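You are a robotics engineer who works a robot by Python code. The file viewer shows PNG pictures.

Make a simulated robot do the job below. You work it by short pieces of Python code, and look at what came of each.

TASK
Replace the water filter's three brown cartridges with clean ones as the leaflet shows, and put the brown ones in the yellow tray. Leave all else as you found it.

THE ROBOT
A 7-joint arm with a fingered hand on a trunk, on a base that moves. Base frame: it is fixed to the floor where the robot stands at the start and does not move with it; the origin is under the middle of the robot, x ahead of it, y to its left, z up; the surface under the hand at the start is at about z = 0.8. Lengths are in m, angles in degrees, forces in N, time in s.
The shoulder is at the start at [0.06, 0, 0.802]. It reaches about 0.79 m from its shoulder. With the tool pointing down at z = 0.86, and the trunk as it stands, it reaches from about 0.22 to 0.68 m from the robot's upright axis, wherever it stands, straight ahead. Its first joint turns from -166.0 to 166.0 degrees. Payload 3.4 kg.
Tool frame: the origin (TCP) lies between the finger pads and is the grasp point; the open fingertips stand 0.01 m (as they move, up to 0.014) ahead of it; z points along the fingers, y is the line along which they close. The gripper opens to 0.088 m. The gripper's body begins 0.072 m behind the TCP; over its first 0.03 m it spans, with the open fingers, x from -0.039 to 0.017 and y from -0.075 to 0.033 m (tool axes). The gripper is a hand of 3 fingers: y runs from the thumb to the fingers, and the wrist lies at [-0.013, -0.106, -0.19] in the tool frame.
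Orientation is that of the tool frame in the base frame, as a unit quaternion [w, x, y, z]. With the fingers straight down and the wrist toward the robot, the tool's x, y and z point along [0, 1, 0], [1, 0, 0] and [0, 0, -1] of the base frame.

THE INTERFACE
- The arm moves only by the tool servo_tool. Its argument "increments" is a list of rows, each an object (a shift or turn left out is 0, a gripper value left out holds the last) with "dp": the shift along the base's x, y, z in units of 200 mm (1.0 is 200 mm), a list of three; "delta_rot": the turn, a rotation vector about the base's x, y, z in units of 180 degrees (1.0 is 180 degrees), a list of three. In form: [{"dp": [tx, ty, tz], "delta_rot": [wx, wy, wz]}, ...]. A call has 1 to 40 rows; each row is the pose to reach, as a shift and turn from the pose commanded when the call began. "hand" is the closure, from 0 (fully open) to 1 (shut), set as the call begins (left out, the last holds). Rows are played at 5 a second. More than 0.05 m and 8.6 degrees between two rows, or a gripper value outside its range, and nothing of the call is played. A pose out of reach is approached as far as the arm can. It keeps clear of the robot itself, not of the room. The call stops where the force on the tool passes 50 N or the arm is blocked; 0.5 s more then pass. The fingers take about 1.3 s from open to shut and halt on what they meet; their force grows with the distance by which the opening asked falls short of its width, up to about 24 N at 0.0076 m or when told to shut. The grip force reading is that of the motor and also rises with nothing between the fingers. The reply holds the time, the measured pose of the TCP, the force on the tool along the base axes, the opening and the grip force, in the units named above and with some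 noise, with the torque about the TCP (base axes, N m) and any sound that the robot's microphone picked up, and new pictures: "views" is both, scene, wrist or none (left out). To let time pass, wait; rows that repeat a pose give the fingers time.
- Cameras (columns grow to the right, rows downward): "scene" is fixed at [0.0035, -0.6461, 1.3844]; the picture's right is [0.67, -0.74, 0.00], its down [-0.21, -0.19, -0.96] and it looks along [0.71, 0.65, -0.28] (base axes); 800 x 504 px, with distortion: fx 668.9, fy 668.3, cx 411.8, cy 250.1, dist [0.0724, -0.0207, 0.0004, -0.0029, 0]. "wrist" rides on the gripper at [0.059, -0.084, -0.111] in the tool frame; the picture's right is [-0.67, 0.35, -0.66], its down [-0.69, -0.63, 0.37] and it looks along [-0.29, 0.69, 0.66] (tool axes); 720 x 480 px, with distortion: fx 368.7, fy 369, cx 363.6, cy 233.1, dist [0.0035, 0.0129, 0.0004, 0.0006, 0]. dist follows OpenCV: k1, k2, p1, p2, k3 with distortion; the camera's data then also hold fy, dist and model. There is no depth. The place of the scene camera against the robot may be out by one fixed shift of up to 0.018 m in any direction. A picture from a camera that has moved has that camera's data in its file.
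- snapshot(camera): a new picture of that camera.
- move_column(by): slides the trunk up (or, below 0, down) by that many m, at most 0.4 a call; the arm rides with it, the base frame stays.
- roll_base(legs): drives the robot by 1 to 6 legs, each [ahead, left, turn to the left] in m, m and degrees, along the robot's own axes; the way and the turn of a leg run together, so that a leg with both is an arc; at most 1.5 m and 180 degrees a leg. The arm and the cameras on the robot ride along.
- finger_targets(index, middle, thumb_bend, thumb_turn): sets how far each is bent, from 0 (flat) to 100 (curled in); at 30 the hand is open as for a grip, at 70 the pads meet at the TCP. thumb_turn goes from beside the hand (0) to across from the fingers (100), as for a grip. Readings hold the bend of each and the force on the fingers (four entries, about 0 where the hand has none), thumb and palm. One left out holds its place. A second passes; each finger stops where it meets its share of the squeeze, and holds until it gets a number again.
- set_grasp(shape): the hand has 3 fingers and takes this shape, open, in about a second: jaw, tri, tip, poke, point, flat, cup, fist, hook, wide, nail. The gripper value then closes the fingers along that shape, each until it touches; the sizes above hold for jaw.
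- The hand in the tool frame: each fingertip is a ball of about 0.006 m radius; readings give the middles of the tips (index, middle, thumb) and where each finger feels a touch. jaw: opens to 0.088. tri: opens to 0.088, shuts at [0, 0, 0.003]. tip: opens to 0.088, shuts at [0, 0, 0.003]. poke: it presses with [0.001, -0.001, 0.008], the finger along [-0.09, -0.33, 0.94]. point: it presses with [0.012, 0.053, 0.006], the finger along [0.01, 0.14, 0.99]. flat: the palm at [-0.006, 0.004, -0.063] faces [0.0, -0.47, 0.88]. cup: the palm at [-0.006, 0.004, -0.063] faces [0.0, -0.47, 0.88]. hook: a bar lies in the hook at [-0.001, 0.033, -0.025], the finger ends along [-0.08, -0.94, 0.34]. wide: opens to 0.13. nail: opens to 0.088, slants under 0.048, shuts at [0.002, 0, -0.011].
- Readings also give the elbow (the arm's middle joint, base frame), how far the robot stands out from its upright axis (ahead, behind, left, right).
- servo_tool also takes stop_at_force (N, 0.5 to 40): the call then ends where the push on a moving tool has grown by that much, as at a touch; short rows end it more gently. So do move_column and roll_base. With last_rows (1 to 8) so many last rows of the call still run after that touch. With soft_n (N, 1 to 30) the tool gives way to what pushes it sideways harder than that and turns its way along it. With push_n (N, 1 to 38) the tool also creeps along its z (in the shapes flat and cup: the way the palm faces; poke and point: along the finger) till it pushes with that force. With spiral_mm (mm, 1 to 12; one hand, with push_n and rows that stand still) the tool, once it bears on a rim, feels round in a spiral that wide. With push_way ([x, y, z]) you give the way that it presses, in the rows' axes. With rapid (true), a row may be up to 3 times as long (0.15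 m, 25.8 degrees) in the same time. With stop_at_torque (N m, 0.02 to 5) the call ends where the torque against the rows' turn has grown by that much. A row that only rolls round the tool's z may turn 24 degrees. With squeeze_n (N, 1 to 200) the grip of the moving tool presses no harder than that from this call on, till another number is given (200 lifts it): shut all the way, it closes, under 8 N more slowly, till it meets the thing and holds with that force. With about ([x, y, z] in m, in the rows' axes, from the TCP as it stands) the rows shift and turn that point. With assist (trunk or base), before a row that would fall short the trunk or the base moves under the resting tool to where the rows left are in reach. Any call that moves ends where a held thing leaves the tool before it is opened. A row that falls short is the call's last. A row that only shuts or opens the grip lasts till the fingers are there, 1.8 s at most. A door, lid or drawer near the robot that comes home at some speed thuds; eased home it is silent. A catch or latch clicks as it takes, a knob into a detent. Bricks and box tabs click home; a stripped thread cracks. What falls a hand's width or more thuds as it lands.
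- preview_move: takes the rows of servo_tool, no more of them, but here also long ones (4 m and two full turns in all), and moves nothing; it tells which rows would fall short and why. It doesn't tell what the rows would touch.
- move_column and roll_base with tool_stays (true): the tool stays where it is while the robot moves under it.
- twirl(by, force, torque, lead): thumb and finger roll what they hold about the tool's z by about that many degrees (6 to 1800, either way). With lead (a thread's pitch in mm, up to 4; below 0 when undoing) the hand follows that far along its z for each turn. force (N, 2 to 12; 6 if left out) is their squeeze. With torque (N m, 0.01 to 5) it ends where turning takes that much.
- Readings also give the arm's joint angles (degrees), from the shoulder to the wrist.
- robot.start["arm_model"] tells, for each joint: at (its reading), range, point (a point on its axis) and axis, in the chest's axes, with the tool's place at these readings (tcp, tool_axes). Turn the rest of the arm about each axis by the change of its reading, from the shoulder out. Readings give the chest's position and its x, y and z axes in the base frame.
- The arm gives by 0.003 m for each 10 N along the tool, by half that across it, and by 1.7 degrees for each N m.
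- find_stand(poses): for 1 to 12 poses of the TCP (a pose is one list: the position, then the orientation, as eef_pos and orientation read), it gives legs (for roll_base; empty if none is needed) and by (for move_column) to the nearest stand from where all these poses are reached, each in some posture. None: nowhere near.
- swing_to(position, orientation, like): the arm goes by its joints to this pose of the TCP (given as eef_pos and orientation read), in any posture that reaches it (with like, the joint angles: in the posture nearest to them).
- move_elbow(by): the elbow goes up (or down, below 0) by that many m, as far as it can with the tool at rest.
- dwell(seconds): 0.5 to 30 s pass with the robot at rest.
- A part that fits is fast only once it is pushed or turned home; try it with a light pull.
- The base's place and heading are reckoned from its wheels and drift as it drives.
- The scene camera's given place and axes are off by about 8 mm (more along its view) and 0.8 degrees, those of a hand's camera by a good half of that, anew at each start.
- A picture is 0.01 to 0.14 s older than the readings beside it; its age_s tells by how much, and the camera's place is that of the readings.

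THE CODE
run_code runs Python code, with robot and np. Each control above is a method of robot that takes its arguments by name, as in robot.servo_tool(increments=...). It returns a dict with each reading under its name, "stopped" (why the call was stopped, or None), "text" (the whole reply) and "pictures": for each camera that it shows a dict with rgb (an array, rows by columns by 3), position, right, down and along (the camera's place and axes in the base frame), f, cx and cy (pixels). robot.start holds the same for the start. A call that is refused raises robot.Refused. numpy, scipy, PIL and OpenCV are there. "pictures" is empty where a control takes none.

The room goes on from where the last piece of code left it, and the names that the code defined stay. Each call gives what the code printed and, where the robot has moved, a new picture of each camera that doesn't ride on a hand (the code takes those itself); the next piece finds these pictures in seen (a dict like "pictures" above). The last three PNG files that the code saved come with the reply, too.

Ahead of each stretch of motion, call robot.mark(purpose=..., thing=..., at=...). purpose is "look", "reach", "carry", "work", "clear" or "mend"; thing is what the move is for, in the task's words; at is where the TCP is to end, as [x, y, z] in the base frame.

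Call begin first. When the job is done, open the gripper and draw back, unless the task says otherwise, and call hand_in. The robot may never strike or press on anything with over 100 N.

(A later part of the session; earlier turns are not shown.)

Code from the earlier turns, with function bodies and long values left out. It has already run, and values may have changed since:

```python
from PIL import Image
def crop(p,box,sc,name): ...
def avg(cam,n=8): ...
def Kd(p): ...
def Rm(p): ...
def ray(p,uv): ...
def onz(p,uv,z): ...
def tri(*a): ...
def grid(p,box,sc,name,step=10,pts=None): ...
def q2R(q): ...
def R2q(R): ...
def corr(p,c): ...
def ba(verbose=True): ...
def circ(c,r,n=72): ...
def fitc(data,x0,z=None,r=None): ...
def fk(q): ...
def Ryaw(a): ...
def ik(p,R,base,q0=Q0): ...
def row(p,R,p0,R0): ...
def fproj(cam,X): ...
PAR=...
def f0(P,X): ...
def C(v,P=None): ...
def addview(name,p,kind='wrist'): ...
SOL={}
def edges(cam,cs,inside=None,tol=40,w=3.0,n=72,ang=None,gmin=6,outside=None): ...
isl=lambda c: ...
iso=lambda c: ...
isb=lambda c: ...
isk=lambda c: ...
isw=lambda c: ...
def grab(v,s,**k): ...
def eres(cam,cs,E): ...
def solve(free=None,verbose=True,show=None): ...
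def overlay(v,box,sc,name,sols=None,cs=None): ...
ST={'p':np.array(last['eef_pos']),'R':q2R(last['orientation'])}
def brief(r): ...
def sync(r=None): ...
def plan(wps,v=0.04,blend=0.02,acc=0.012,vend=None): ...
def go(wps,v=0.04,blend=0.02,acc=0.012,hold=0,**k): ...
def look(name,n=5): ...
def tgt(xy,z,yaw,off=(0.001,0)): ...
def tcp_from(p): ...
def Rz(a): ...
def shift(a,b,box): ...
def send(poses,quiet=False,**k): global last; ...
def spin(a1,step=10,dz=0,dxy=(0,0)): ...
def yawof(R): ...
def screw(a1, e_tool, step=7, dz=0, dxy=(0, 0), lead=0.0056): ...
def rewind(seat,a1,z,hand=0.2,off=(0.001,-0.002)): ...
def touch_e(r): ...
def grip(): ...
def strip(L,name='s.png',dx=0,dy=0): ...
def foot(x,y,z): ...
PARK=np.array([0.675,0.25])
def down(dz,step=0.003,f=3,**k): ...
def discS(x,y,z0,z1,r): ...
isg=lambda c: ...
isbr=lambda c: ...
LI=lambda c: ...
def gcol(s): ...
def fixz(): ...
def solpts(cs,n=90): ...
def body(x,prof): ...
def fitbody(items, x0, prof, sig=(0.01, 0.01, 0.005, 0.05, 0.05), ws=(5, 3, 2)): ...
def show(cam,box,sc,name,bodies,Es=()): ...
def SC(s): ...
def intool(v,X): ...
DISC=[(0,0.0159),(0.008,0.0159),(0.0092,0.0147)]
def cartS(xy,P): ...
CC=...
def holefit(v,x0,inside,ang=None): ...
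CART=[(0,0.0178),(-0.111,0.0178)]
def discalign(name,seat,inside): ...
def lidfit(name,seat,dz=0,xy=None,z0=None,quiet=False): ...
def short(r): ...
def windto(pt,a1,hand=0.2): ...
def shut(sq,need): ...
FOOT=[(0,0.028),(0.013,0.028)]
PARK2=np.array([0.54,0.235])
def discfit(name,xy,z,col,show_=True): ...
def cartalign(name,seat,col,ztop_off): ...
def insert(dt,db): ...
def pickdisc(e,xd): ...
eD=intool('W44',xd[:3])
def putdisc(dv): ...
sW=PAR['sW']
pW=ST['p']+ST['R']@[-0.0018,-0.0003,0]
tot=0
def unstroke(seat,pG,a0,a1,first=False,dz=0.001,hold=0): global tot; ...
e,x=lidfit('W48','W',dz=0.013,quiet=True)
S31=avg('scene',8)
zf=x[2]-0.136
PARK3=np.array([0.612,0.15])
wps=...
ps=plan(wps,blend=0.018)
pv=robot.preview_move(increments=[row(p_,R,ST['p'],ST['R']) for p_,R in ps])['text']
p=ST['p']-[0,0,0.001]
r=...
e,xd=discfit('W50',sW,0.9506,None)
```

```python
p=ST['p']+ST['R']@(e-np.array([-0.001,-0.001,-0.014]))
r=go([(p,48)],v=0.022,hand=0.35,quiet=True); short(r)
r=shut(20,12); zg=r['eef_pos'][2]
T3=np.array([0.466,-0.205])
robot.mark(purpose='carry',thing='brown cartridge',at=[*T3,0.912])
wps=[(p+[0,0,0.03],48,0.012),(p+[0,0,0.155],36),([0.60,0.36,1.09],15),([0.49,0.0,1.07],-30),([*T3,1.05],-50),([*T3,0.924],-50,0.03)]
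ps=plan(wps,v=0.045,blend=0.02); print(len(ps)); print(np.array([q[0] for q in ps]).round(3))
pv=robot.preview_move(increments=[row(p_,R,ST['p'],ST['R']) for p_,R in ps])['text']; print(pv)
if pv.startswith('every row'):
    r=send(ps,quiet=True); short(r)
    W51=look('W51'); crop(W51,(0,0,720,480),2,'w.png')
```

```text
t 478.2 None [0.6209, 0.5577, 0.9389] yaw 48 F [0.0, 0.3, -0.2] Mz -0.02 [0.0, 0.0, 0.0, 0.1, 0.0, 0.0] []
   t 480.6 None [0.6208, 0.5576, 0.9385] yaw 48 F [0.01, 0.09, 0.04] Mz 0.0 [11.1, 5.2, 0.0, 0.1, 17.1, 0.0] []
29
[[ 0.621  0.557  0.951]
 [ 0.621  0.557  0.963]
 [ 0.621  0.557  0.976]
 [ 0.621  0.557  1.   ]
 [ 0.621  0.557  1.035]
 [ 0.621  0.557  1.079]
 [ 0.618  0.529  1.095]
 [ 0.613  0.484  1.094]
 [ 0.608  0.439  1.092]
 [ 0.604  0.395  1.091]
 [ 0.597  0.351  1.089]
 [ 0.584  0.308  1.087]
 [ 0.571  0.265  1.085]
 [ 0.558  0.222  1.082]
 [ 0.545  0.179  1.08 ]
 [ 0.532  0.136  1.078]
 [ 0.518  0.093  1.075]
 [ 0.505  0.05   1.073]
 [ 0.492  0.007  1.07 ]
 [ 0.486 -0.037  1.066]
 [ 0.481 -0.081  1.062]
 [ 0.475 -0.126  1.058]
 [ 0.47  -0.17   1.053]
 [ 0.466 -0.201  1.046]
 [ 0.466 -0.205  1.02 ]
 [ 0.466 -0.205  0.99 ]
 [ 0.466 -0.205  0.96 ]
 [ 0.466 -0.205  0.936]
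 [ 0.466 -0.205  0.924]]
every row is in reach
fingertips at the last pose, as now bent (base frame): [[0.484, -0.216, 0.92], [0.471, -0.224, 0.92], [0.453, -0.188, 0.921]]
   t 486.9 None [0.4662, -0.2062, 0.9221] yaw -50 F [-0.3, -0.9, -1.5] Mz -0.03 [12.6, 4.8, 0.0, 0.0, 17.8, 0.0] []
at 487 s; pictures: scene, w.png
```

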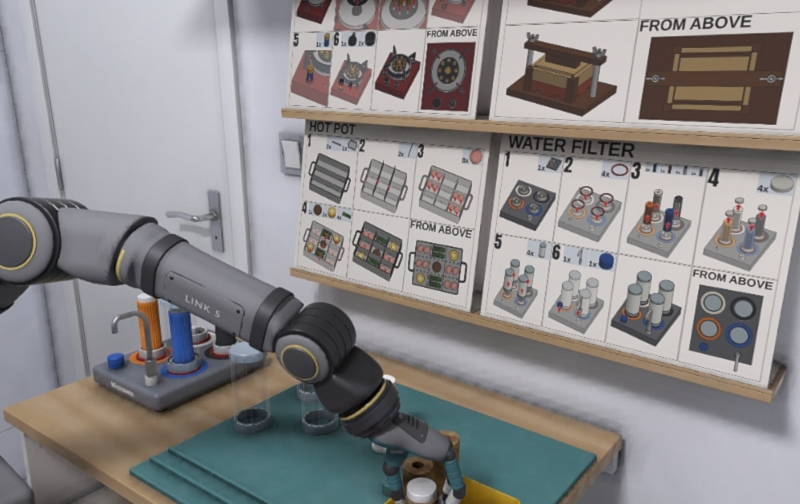

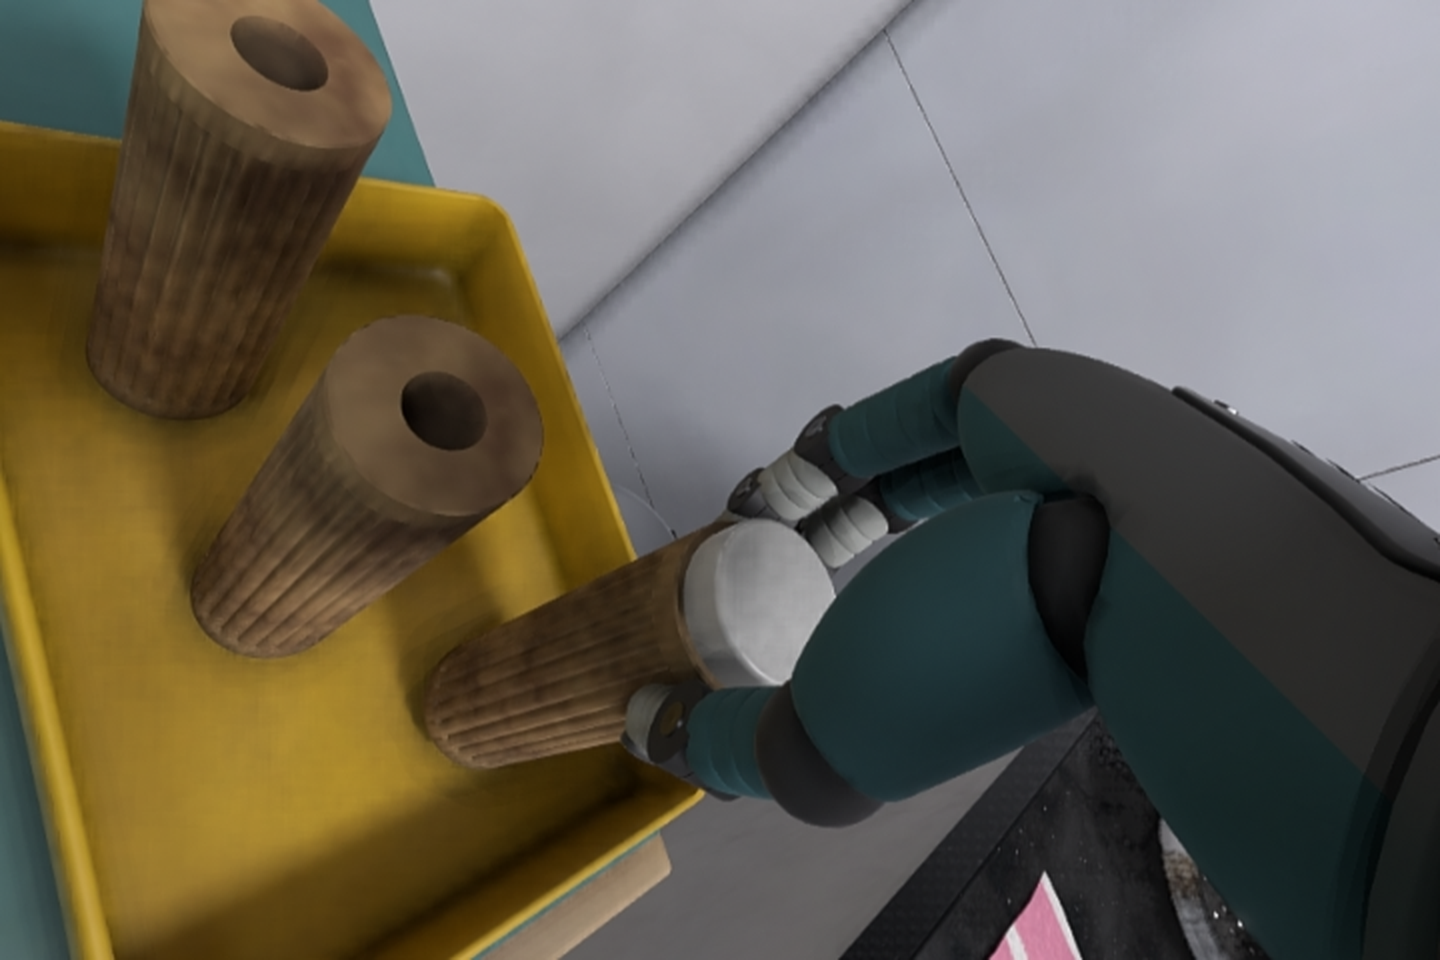

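```python
r=down(0.02,0.0025,f=2.5,quiet=True); short(r)
if r['stopped']:
    robot.mark(purpose='clear',thing='brown cartridge',at=[*T3,0.97])
    p=ST['p'].copy()
    r=send([(p,ST['R'])]*2,hand=0.35,quiet=True)
    pw=PAR['p_wht']
    robot.mark(purpose='reach',thing='clean white cartridge',at=[pw[0],pw[1],0.906])
    wps=[(p+[0,0,0.072],-50,0.03),(tgt(pw,0.985,-20),-20),(tgt(pw,0.948,-20),-20,0.03)]
    r=go(wps,v=0.045,blend=0.022,quiet=True); short(r)
    W52=look('W52'); 
    xb,Es=fitbody([(C('W52'),dict(inside=CC['wht'],outside=lambda c:c[1]>c[0]+12,n=120))],[*pw,0,0],CART,sig=(.005,.005,.001,.002,.002))
    e=intool('W52',xb[:3]);print(e)
    show(C('W52'),(0,0,720,480),2,'w.png',[body(xb,CART)],Es)
```

```text
t 488.7 stopped in row 7: the force on the tool changed by as much as was asked; the commanded pose now lies on the row's line, as far along as the tool got [0.4664, -0.2069, 0.9135] yaw -50 F [-0.2, 0.1, -0.5] Mz 0.0 [12.9, 5.8, 0.0, 0.1, 19.0, 0.1] []
   t 493.3 None [0.6434, 0.034, 0.9468] yaw -20 F [0.0, -0.1, 0.7] Mz -0.01 [0.1, 0.0, 0.1, 0.0, 0.0, 0.0] []
fit [0.6411 0.0326 0.921 ] tilt [-0.1  0.1] sd [0.2 0.2 0.3] [0.1 0.1] n [102] med 0.08
[-0.00204053 -0.00259003  0.02468006]
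at 493 s; pictures: scene, w.png
```

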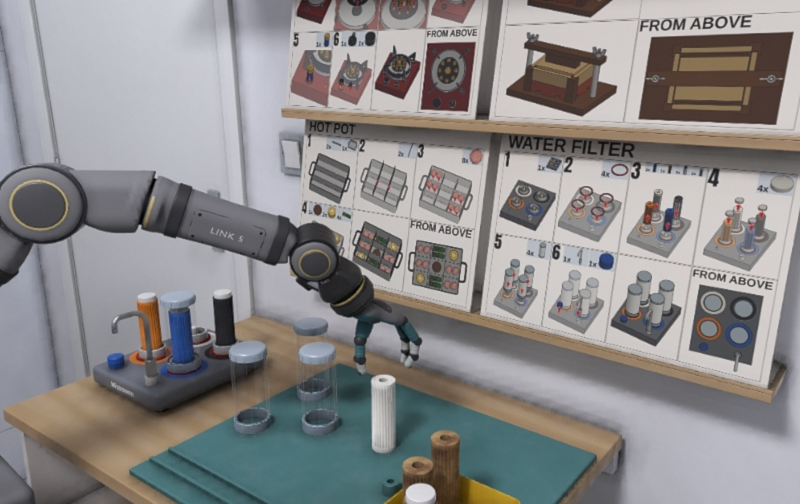

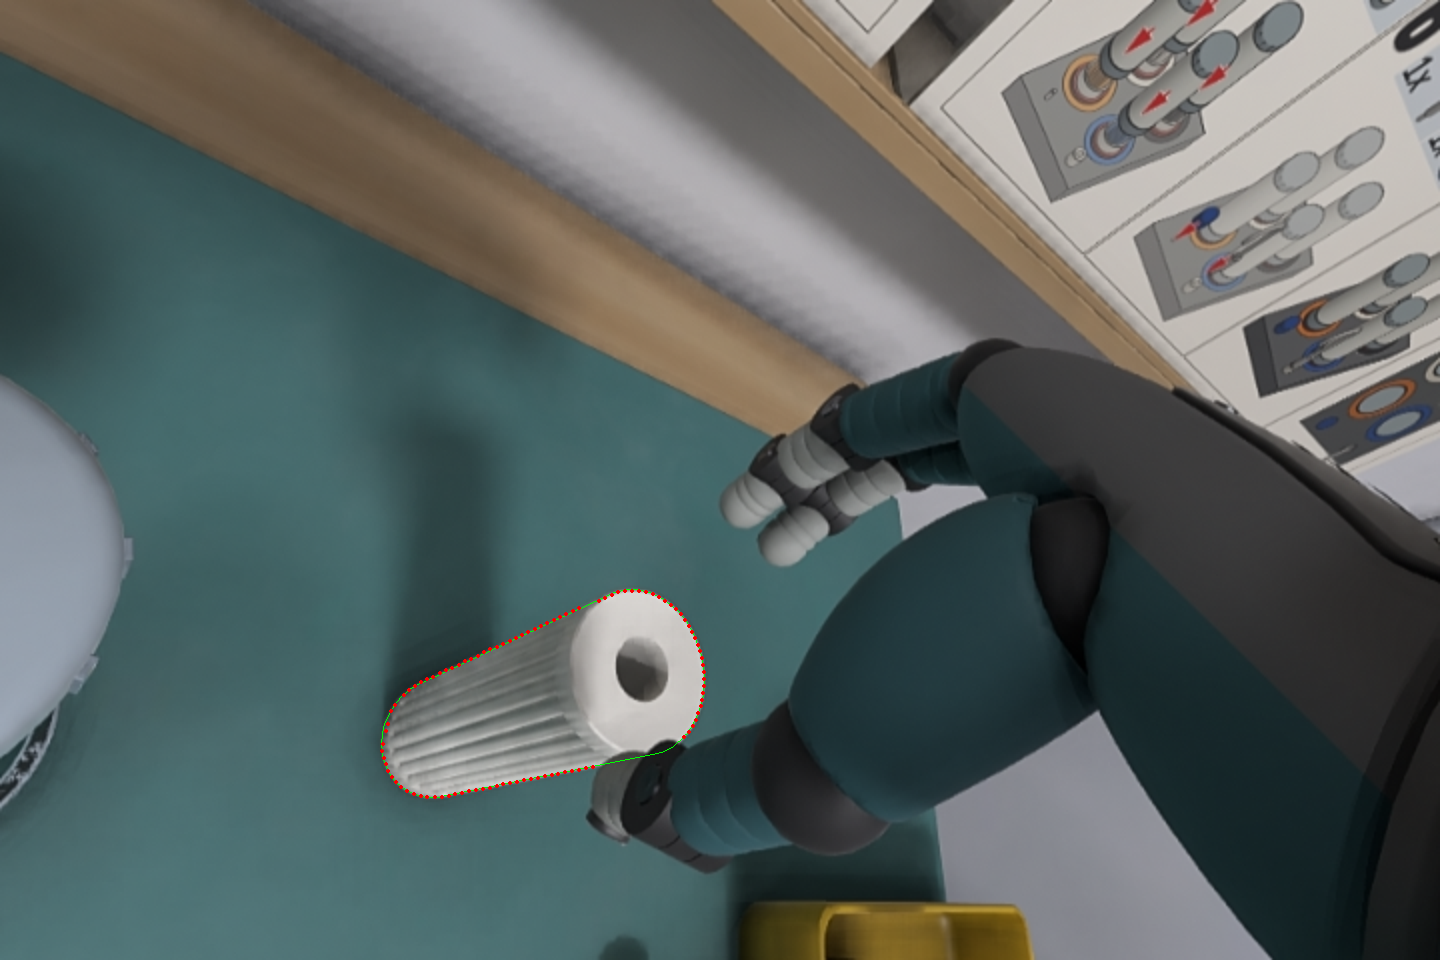

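```python
p=ST['p']+ST['R']@(e-np.array([-0.001,-0.001,-0.015]))
r=go([(p,-20)],v=0.02,quiet=True); short(r)
r=shut(20,12); zg=r['eef_pos'][2]
robot.mark(purpose='carry',thing='clean white cartridge',at=[*sW,0.935])
wps=[(p+[0,0,0.06],-20,0.03),([0.625,0.055,1.07],-18),([0.61,0.30,1.085],10),(tgt(sW,1.09,42),42),(tgt(sW,0.985,48),48,0.03)]
ps=plan(wps,v=0.042,blend=0.02)
print(np.array([q[0] for q in ps]).round(3))
pv=robot.preview_move(increments=[row(p_,R,ST['p'],ST['R']) for p_,R in ps])['text']; print(pv)
if pv.startswith('every row'):
    r=send(ps+[ps[-1]],quiet=True); short(r)
    dt,db=cartalign('W53','W',CC['wht'],0.9212-zg)
```

```text
t 494.3 None [0.6403, 0.031, 0.9052] yaw -20 F [1.1, -0.1, 0.4] Mz 0.01 [0.0, 0.1, 0.1, 0.1, 0.0, 0.1] []
   t 496.6 None [0.6403, 0.031, 0.9051] yaw -20 F [-0.1, -0.18, 0.1] Mz 0.02 [9.8, 6.0, 0.0, 0.0, 14.8, 0.0] []
[[0.639 0.033 0.92 ]
 [0.639 0.033 0.944]
 [0.638 0.034 0.974]
 [0.633 0.042 1.011]
 [0.628 0.051 1.051]
 [0.624 0.077 1.071]
 [0.621 0.119 1.074]
 [0.619 0.16  1.076]
 [0.616 0.202 1.079]
 [0.613 0.243 1.082]
 [0.611 0.285 1.084]
 [0.611 0.327 1.086]
 [0.613 0.368 1.086]
 [0.615 0.41  1.087]
 [0.617 0.452 1.088]
 [0.618 0.493 1.089]
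 [0.62  0.534 1.09 ]
 [0.621 0.557 1.079]
 [0.621 0.557 1.05 ]
 [0.621 0.557 1.021]
 [0.621 0.557 0.997]
 [0.621 0.557 0.985]]
every row is in reach
fingertips at the last pose, as now bent (base frame): [[0.632, 0.575, 0.981], [0.641, 0.565, 0.981], [0.607, 0.541, 0.982]]
   t 501.7 None [0.6203, 0.5576, 0.9824] yaw 48 F [0.4, -0.3, -0.4] Mz -0.01 [13.1, 6.4, 0.0, 0.0, 17.7, 0.0] []
fit [0.6238 0.5593 0.9974] tilt [1.6 1.1] sd [0.3 0.  0.2] [0.1 0. ] n [83] med 0.18
fit [0.6223 0.558  0.8408] tilt [ 0. -0.] sd [0.1 0.  0.2] [0.1 0.1] n [77] med 0.08
top-seat [  1.5   1.3 156.6] bottom-seat [-1.6 -0.8 45.7]
at 502 s; pictures: scene, w.png, s.png
```

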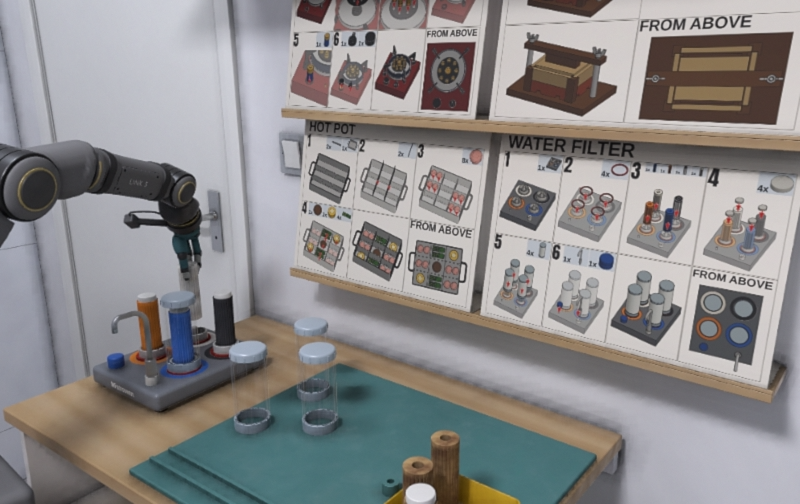

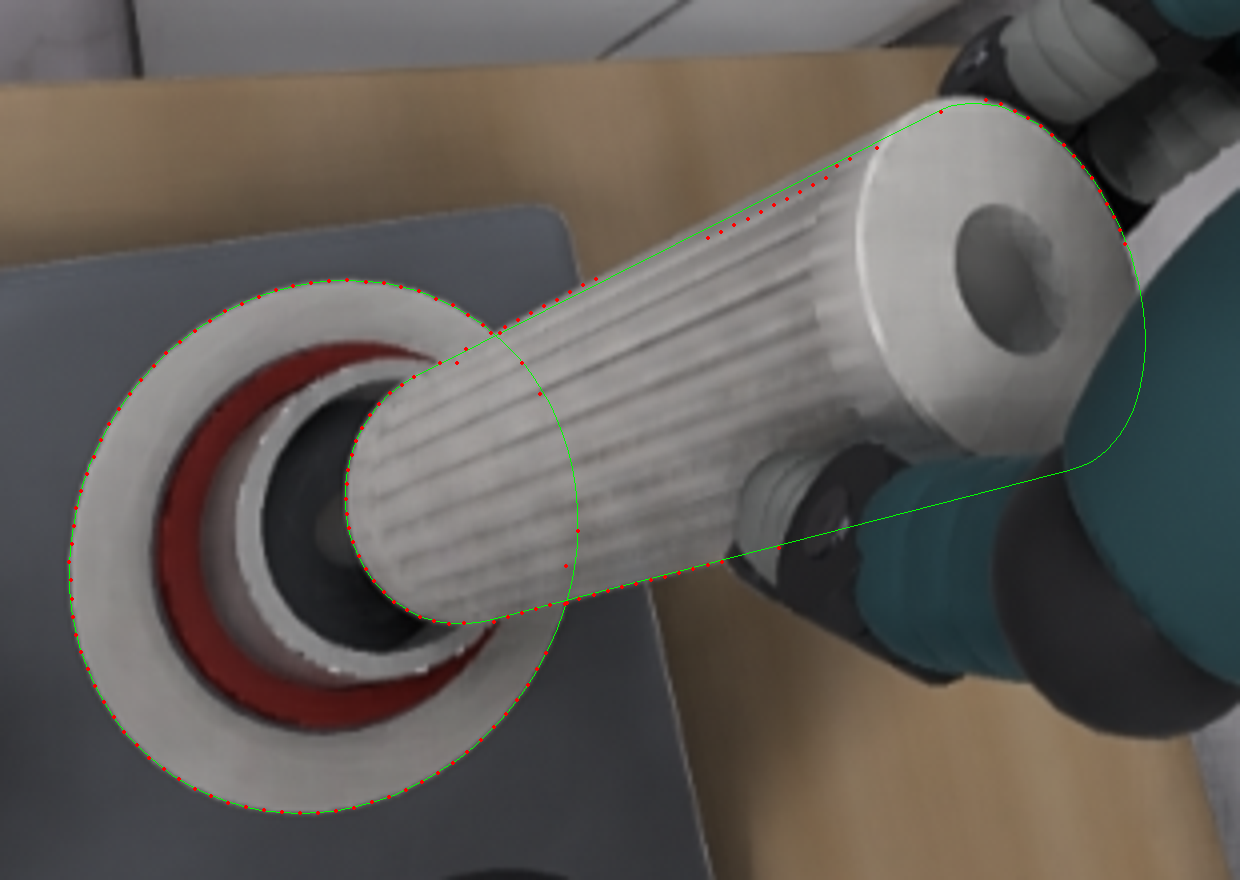

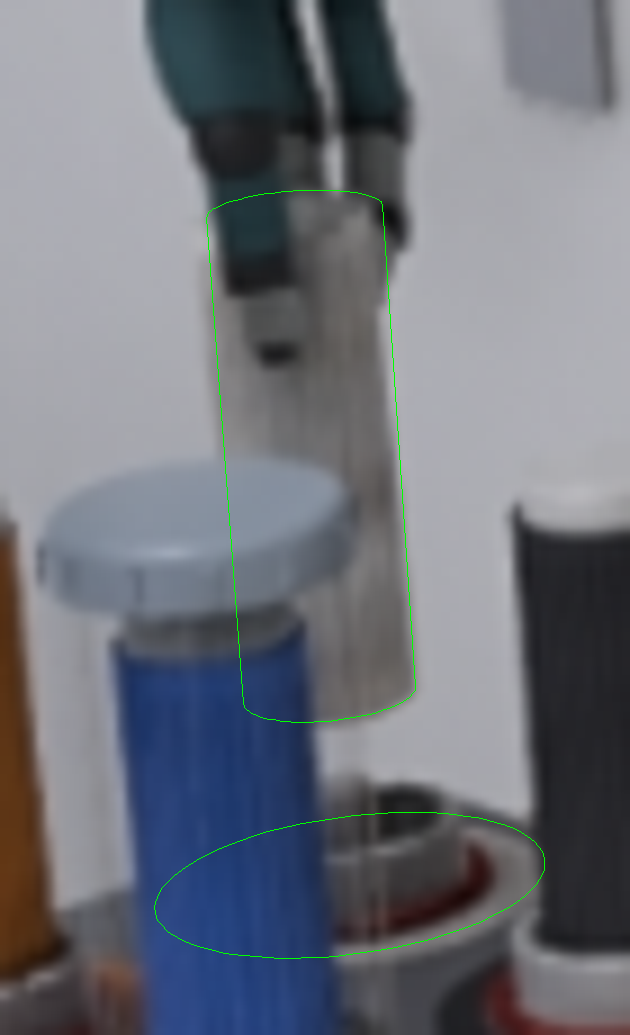

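```python
r=insert(np.array([0.0003,0.002,dt[2]]),db)
W54=look('W54'); S32=avg('scene',8)
SOL['cartW']=lambda P:[(*P['sW'],0.842,P['cart'][0]),(*P['sW'],P['disc'][0],P['cart'][0])]
show(C('W54'),(130,230,440,450),4,'w.png',[SOL['cartW'](PAR),SOL['ringW'](PAR)])
show(SC(S32),(160,250,230,360),9,'s.png',[SOL['cartW'](PAR)])
```

```text
{'time_s': 504.8, 'stopped': None, 'eef_pos': [0.6221, 0.5563, 0.9339], 'ft_force': [-0.1, -0.2, 2.1], 'moment': [-0.02, 0.01, 0.01], 'gripper_width': 0.0251, 'gripper_force': 20.2, 'finger forces': [12.7, 6.5, 0.0, 0.0, 17.5, 0.1], 'joint angles': [-11.3, 41.7, 14.4, 72.9, 12.4, 33.5, -36.6]} yaw 48.2 z [ 0.005 -0.004 -1.   ]
   > touch: [[0.004, 0.0172, 0.0028], [-0.008, 0.0139, 0.0034], [0.0008, -0.0181, 0.0016]]
   > joints allow a turn about the tool's z of: [100.0, -40.0]
went 0.051100000000000034 of 0.045650114029709754
at 505 s; pictures: scene, w.png, s.png
```

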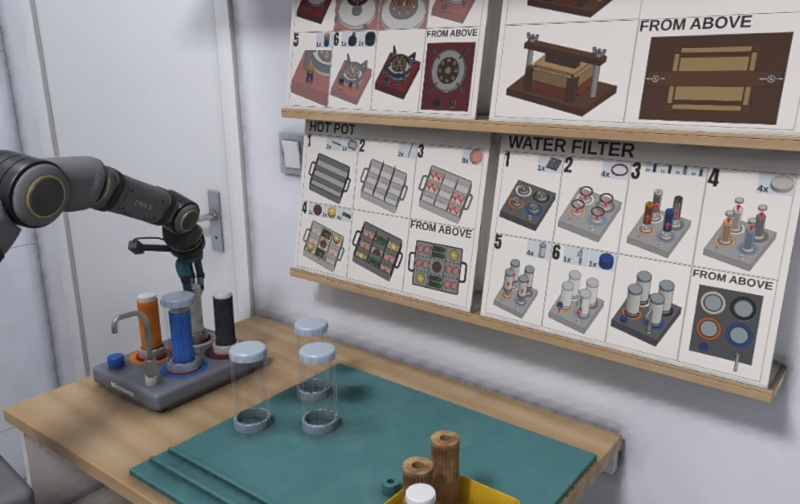

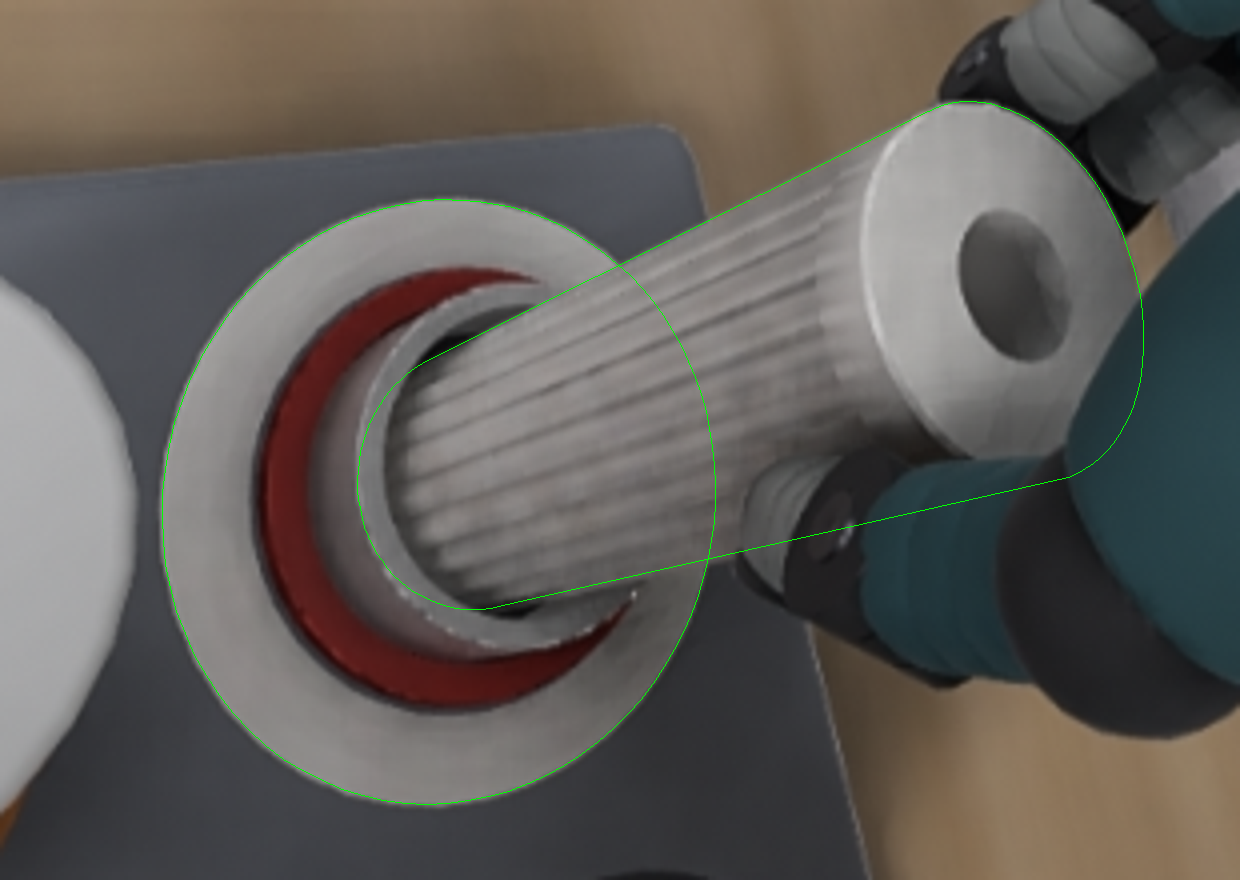

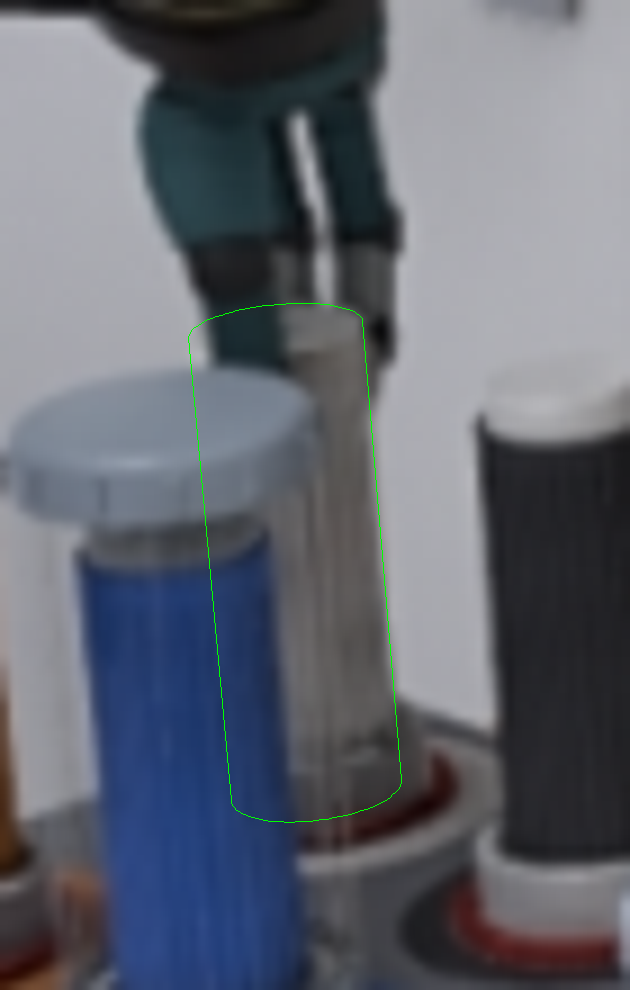

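```python
print(PAR); print(FOOT,DISC,CART); print(T3,PARK,PARK2,PARK3, eD)
W=look('W55'); Image.fromarray(W['rgb']).save('w.png')
S=avg('scene',6); Image.fromarray(S['rgb']).resize((1600,1008),Image.LANCZOS).save('s.png')
```

```text
{'scene': array([-0.01093777,  0.00118799,  0.0159505 , -0.00983801,  0.01976967,
        0.00676855]), 'wrist': array([-0.00068908, -0.00363225,  0.00087255, -0.00472439,  0.00175782,
       -0.00278992]), 'f0': array([0.00055662, 0.00388305, 0.00167361]), 'sB': array([0.54147301, 0.45008193]), 'sK': array([0.63374232, 0.46143448]), 'sO': array([0.52967774, 0.54533387]), 'sW': array([0.62194001, 0.55671021]), 'ring': array([0.83906581, 0.04092982]), 'lid': array([0.96487323, 0.97826104, 0.02849351]), 'p_blk': array([0.44310011, 0.23756767, 0.92109535]), 'p_org': array([0.72989601, 0.14563851, 0.92103428]), 'p_wht': array([0.64060903, 0.03199511, 0.92108633]), 'p_matFL': array([0.78916282, 0.31252898, 0.80668196]), 'p_matNL': array([0.35293561, 0.26217522, 0.80626711]), 'p_r1': array([0.38291652, 0.25556445, 0.8153651 ]), 'p_r2': array([0.41302104, 0.25899055, 0.81520012]), 'p_hp0': array([0.83277197, 0.09783577, 1.04129343]), 'p_hp1': array([0.84040342, 0.06669063, 1.06697   ]), 'p_hp2': array([0.82449757, 0.12861005, 1.01621213]), 'p_hp3': array([0.82448788, 0.19487372, 1.06030294]), 'p_hp4': array([0.81089022, 0.26726659, 1.03193866]), 'p_hp5': array([0.87186014, 0.04977671, 1.23148409]), 'p_wf1': array([ 0.86821259, -0.07360361,  1.12848005]), 'p_wf2': array([ 0.87616618, -0.03341544,  1.20224363]), 'p_wf3': array([ 0.88125288, -0.09762982,  1.18824731]), 'v_W0': array([-1.06455562e-05, -3.71365500e-05, -2.02836054e-05, -2.63152018e-04,
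        3.18726051e-04, -3.82227885e-04]), 'v_W1': array([ 4.29265859e-04,  3.77941855e-04, -2.90497129e-06,  5.82123258e-04,
       -1.12437572e-03,  2.18017398e-04]), 'v_W2': array([-1.76460067e-04, -2.33371690e-04, -1.19749762e-04,  1.66162094e-04,
        1.28582128e-03,  6.63649797e-05]), 'v_W3': array([-3.70672369e-210,  3.28764743e-210,  3.66176086e-211,
        2.65529988e-154,  7.89704124e-157,  1.66050888e-155]), 'v_W4': array([-5.66056365e-210,  4.44088028e-210,  2.39188959e-210,
       -9.61396449e-155, -1.48677770e-155, -3.56186837e-155]), 'v_W5': array([-2.04926924e-210,  8.18038738e-210,  2.87831579e-210,
        1.15342212e-154, -1.52726329e-154,  6.16985146e-155]), 'v_W6': array([-3.17282862e-210,  4.32283549e-210, -1.26326201e-210,
       -2.75614298e-156,  4.16308057e-155,  3.32796941e-155]), 'v_W7': array([-0.00036823, -0.00012491,  0.00021   , -0.00056807, -0.00036882,
        0.0003079 ]), 'v_W8': array([-2.59722883e-210, -1.52659732e-211,  4.48017481e-210,
       -1.41934182e-154, -1.12192044e-154, -5.94549084e-155]), 'v_W9': array([ 2.27539368e-210, -1.06574225e-210,  3.84310265e-210,
       -2.95297191e-155, -8.15864280e-155,  4.77403034e-155]), 'v_W10': array([-5.57958420e-210,  4.85949928e-210,  1.06943638e-210,
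       -8.37837383e-155,  1.22824249e-154, -5.60371492e-155]), 'v_W11': array([ 1.98304855e-210,  5.41199321e-210, -2.25155736e-210,
        3.91447745e-155, -2.16348542e-154,  1.25185130e-154]), 'hl': array([0.63438336, 0.46184083, 0.00146798]), 'v_W12': array([0., 0., 0., 0., 0., 0.]), 'v_W13': array([0., 0., 0., 0., 0., 0.]), 'v_W14': array([0., 0., 0., 0., 0., 0.]), 'v_W15': array([0., 0., 0., 0., 0., 0.]), 'v_W16': array([ 2.74018863e-04, -2.02596514e-04,  9.27553876e-05, -2.10496494e-04,
       -1.07902250e-03,  2.41161977e-05]), 'disc': array([0.95059041, 0.95977639, 0.0158967 ]), 'cart': array([0.01784299]), 'v_W17': array([0., 0., 0., 0., 0., 0.]), 'v_W18': array([0., 0., 0., 0., 0., 0.]), 'v_W19': array([-0.00015484,  0.00018375, -0.00015109,  0.00018715,  0.00100722,
       -0.00029695]), 'p_sock': array([ 0.57009374, -0.05395231,  0.82568893]), 'clen': array([0.80992829, 0.921029  ]), 'v_W20': array([0., 0., 0., 0., 0., 0.]), 'v_W21': array([0., 0., 0., 0., 0., 0.]), 'v_W22': array([0., 0., 0., 0., 0., 0.]), 'v_W23': array([0., 0., 0., 0., 0., 0.]), 'v_W24': array([0., 0., 0., 0., 0., 0.]), 'v_W25': array([0., 0., 0., 0., 0., 0.]), 'v_W26': array([0., 0., 0., 0., 0., 0.]), 'v_W27': array([0., 0., 0., 0., 0., 0.]), 'v_W28': array([0., 0., 0., 0., 0., 0.]), 'v_W29': array([0., 0., 0., 0., 0., 0.]), 'v_W30': array([0., 0., 0., 0., 0., 0.]), 'v_W31': array([0., 0., 0., 0., 0., 0.]), 'v_W32': array([0., 0., 0., 0., 0., 0.]), 'v_W33': array([0., 0., 0., 0., 0., 0.]), 'v_W34': array([0., 0., 0., 0., 0., 0.]), 'v_Wx': array([0., 0., 0., 0., 0., 0.]), 'v_W35': array([0., 0., 0., 0., 0., 0.]), 'v_W36': array([0., 0., 0., 0., 0., 0.]), 'v_W37': array([0., 0., 0., 0., 0., 0.]), 'v_W38': array([0., 0., 0., 0., 0., 0.]), 'v_W39': array([0., 0., 0., 0., 0., 0.]), 'v_W40': array([0.,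 0., 0., 0., 0., 0.]), 'v_W41': array([0., 0., 0., 0., 0., 0.]), 'v_W42': array([0., 0., 0., 0., 0., 0.]), 'v_W43': array([0., 0., 0., 0., 0., 0.]), 'v_W44': array([0., 0., 0., 0., 0., 0.]), 'v_W45': array([0., 0., 0., 0., 0., 0.]), 'v_W46': array([0., 0., 0., 0., 0., 0.]), 'v_W47': array([0., 0., 0., 0., 0., 0.]), 'v_W48': array([0., 0., 0., 0., 0., 0.]), 'v_W49': array([0., 0., 0., 0., 0., 0.]), 'v_W50': array([0., 0., 0., 0., 0., 0.]), 'v_W51': array([0., 0., 0., 0., 0., 0.]), 'v_W52': array([0., 0., 0., 0., 0., 0.]), 'v_W53': array([0., 0., 0., 0., 0., 0.]), 'v_W54': array([0., 0., 0., 0., 0., 0.])}
[(0, 0.028), (0.013, 0.028)] [(0, 0.0159), (0.008, 0.0159), (0.0092, 0.0147)] [(0, 0.0178), (-0.111, 0.0178)]
[ 0.466 -0.205] [0.675 0.25 ] [0.54  0.235] [0.612 0.15 ] [-0.00229911  0.00012633  0.00897206]
at 505 s; pictures: w.png, s.png
```

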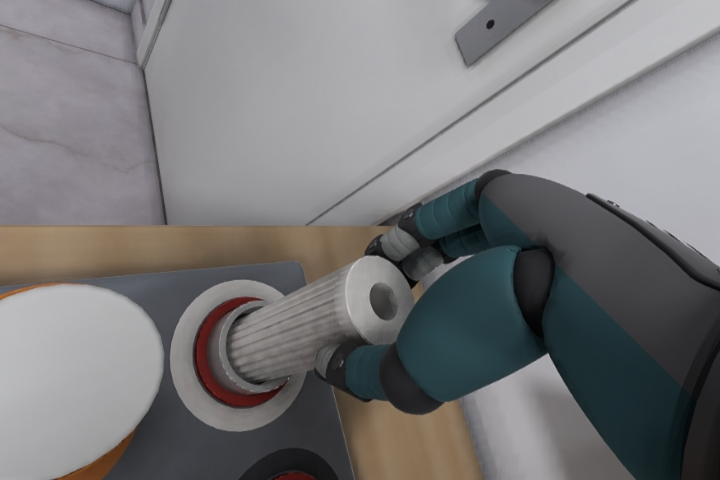

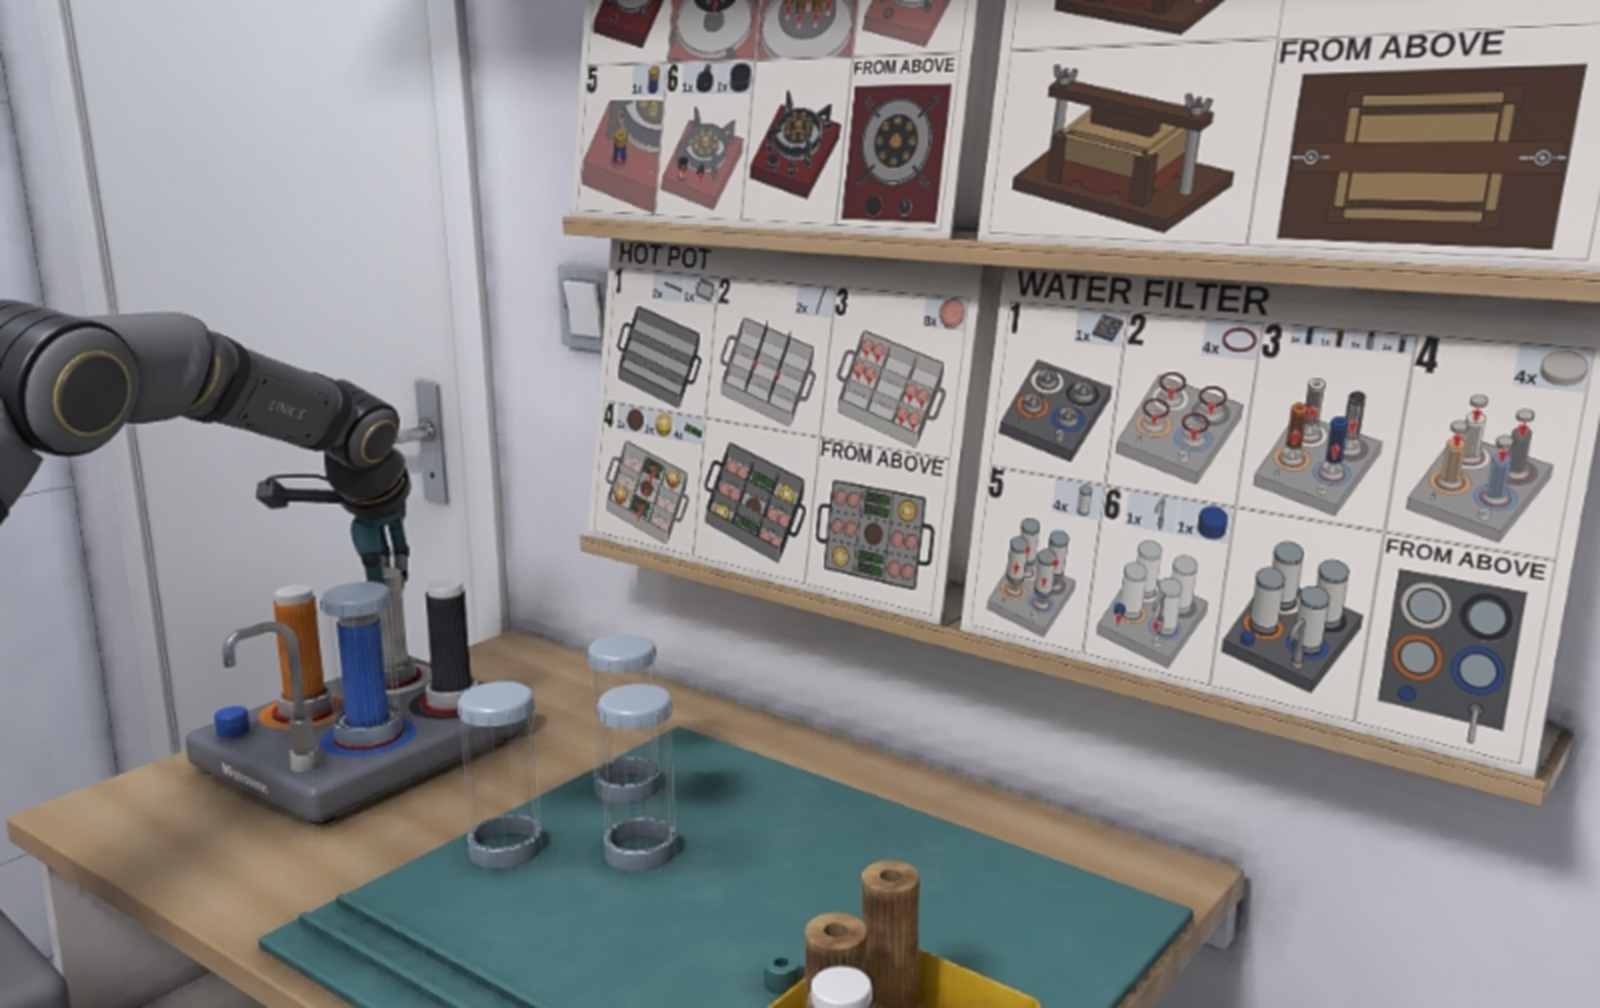

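```python
robot.mark(purpose='clear',thing='clean white cartridge',at=[0.621,0.555,1.04])
r=send([(ST['p'],ST['R'])]*2,hand=0.38,quiet=True); short(r)
p0=ST['p'].copy()
pT=tgt((0.466,-0.206),0.965,-50,(0.001,0.001))
robot.mark(purpose='reach',thing='grey disc of the white seat',at=pT.round(3).tolist())
r=go([(p0+[0,0,0.04],48,0.02),(p0+[0,-0.01,0.10],46,0.04),(np.r_[pT[:2]+[0.01,0.04],1.03],-48,0.045),(pT+[0,0,0.025],-50,0.03),(pT,-50,0.02)],blend=0.025,hold=1)
e,xd=discfit('W56',(0.466,-0.206),0.925,None)
```

```text
t 506.3 None [0.6212, 0.5549, 0.9337] yaw 48 F [0.28, -0.07, 0.69] Mz 0.01 [0.0, 0.0, 0.0, 0.1, 0.0, 0.1] []
{'time_s': 511.8, 'stopped': None, 'eef_pos': [0.4683, -0.2062, 0.9649], 'ft_force': [-0.1, -1.0, 0.0], 'moment': [0.0, 0.01, 0.02], 'gripper_width': 0.0542, 'gripper_force': 0.0, 'finger forces': [0.1, 0.0, 0.0, 0.0, 0.0, 0.0], 'joint angles': [45.0, 45.1, -19.8, 62.9, 27.0, 38.5, -20.2]} yaw -49.7 z [ 0.002  0.001 -1.   ]
   > joints allow a turn about the tool's z of: [60.0, -40.0]
fit [ 0.4678 -0.2032  0.9254] tilt [-0. -0.] sd [0.1 0.3 0.4] [0.2 0.2] n [34] med 0.08
in tool [ 0.0007 -0.0022  0.0383]
at 512 s; pictures: scene, w.png
```

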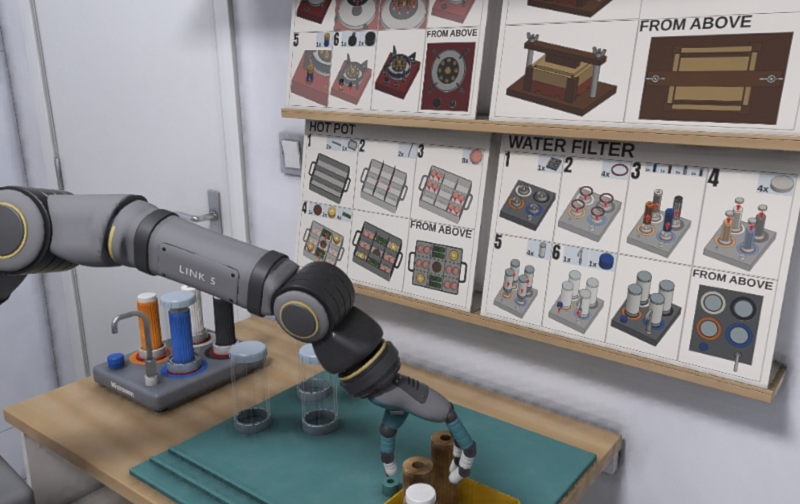

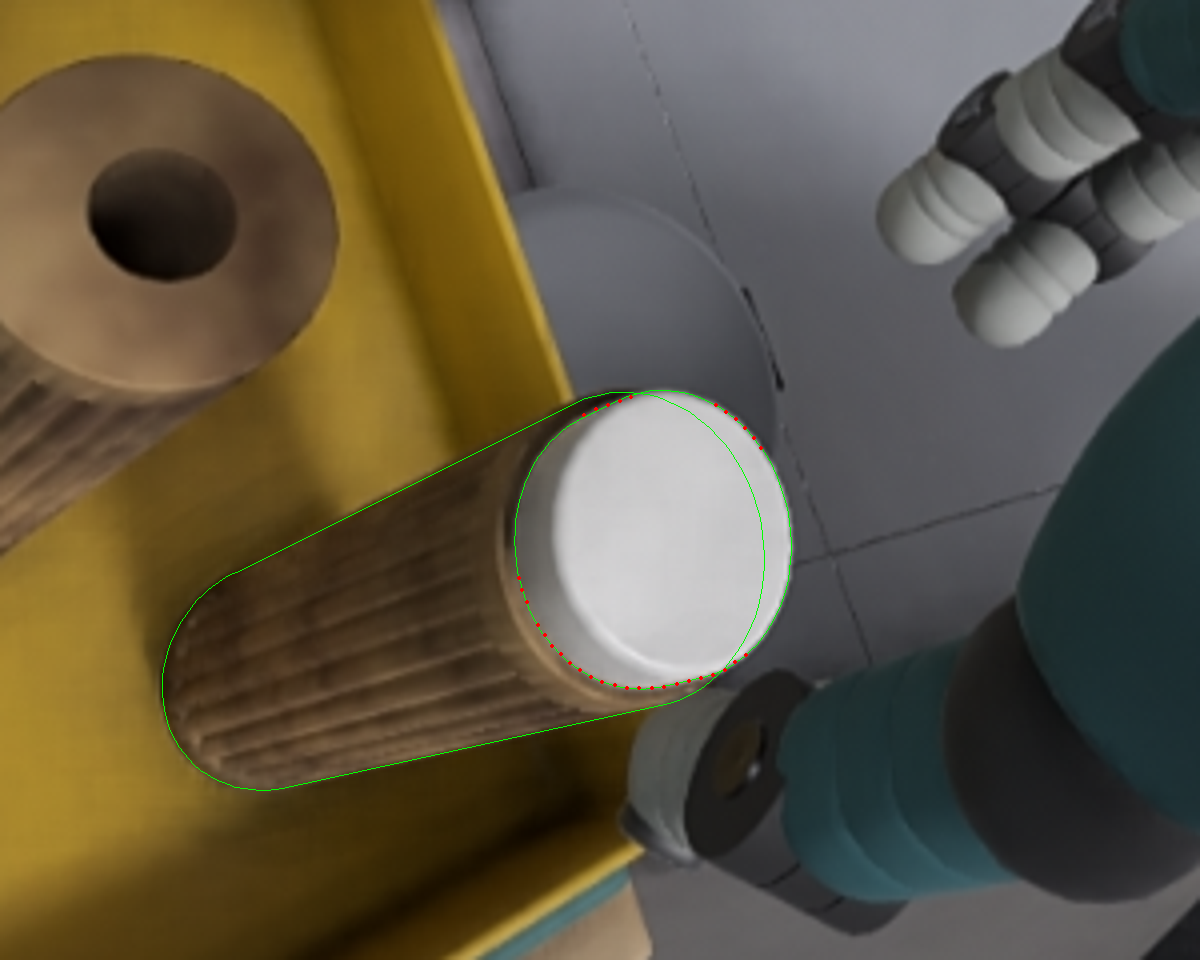

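```python
robot.mark(purpose='reach',thing='grey disc of the white seat',at=[0.468,-0.203,0.934])
p=pickdisc(e,xd)
robot.mark(purpose='carry',thing='grey disc of the white seat',at=[0.622,0.557,0.96])
r=go([(p+[0,0,0.022],None)],v=0.008,quiet=True); short(r)
W=look('W57'); pc,Rc=tcp_from(W)
xd2,Ed=fitbody([(C('W57'),dict(inside=isg,outside=lambda c:np.ptp(c)>14 or c.max()<70))],np.r_[pc+Rc@[-0.001,-0.001,0.009],0,0],DISC,sig=(.003,.003,.0007,.02,.02),ws=(5,3,2))
eD=intool('W57',xd2[:3]); print(eD)
show(C('W57'),(160,200,440,440),4,'w.png',[body(xd2,DISC),body(xd,CART)],Ed)
```

```text
t 512.8 None [0.4686, -0.2053, 0.9345] yaw -50 F [0.1, -0.1, 0.1] Mz -0.01 [0.1, 0.0, 0.0, 0.1, 0.1, 0.0] []
dz 0.00013334824432099414
   t 514.8 None [0.4699, -0.2046, 0.9351] yaw -50 F [-0.16, -0.12, 0.03] Mz 0.01 [3.6, 1.6, 0.0, 0.0, 5.2, 0.0] []
[[0.0041, 0.0131, 0.0046], [-0.0075, 0.0131, 0.0045], [-0.0015, -0.0169, 0.0022]] 0.0237
   t 516.0 None [0.469, -0.2033, 0.9555] yaw -50 F [0.1, -0.5, 0.1] Mz -0.03 [4.2, 1.9, 0.0, 0.0, 6.2, 0.0] []
fit [ 0.4681 -0.204   0.9466] tilt [0.4 0.2] sd [0.2 0.6 0.6] [1.1 0.8] n [14] med 0.13
[-0.00181473 -0.00093432  0.00883653]
at 516 s; pictures: scene, w.png
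```

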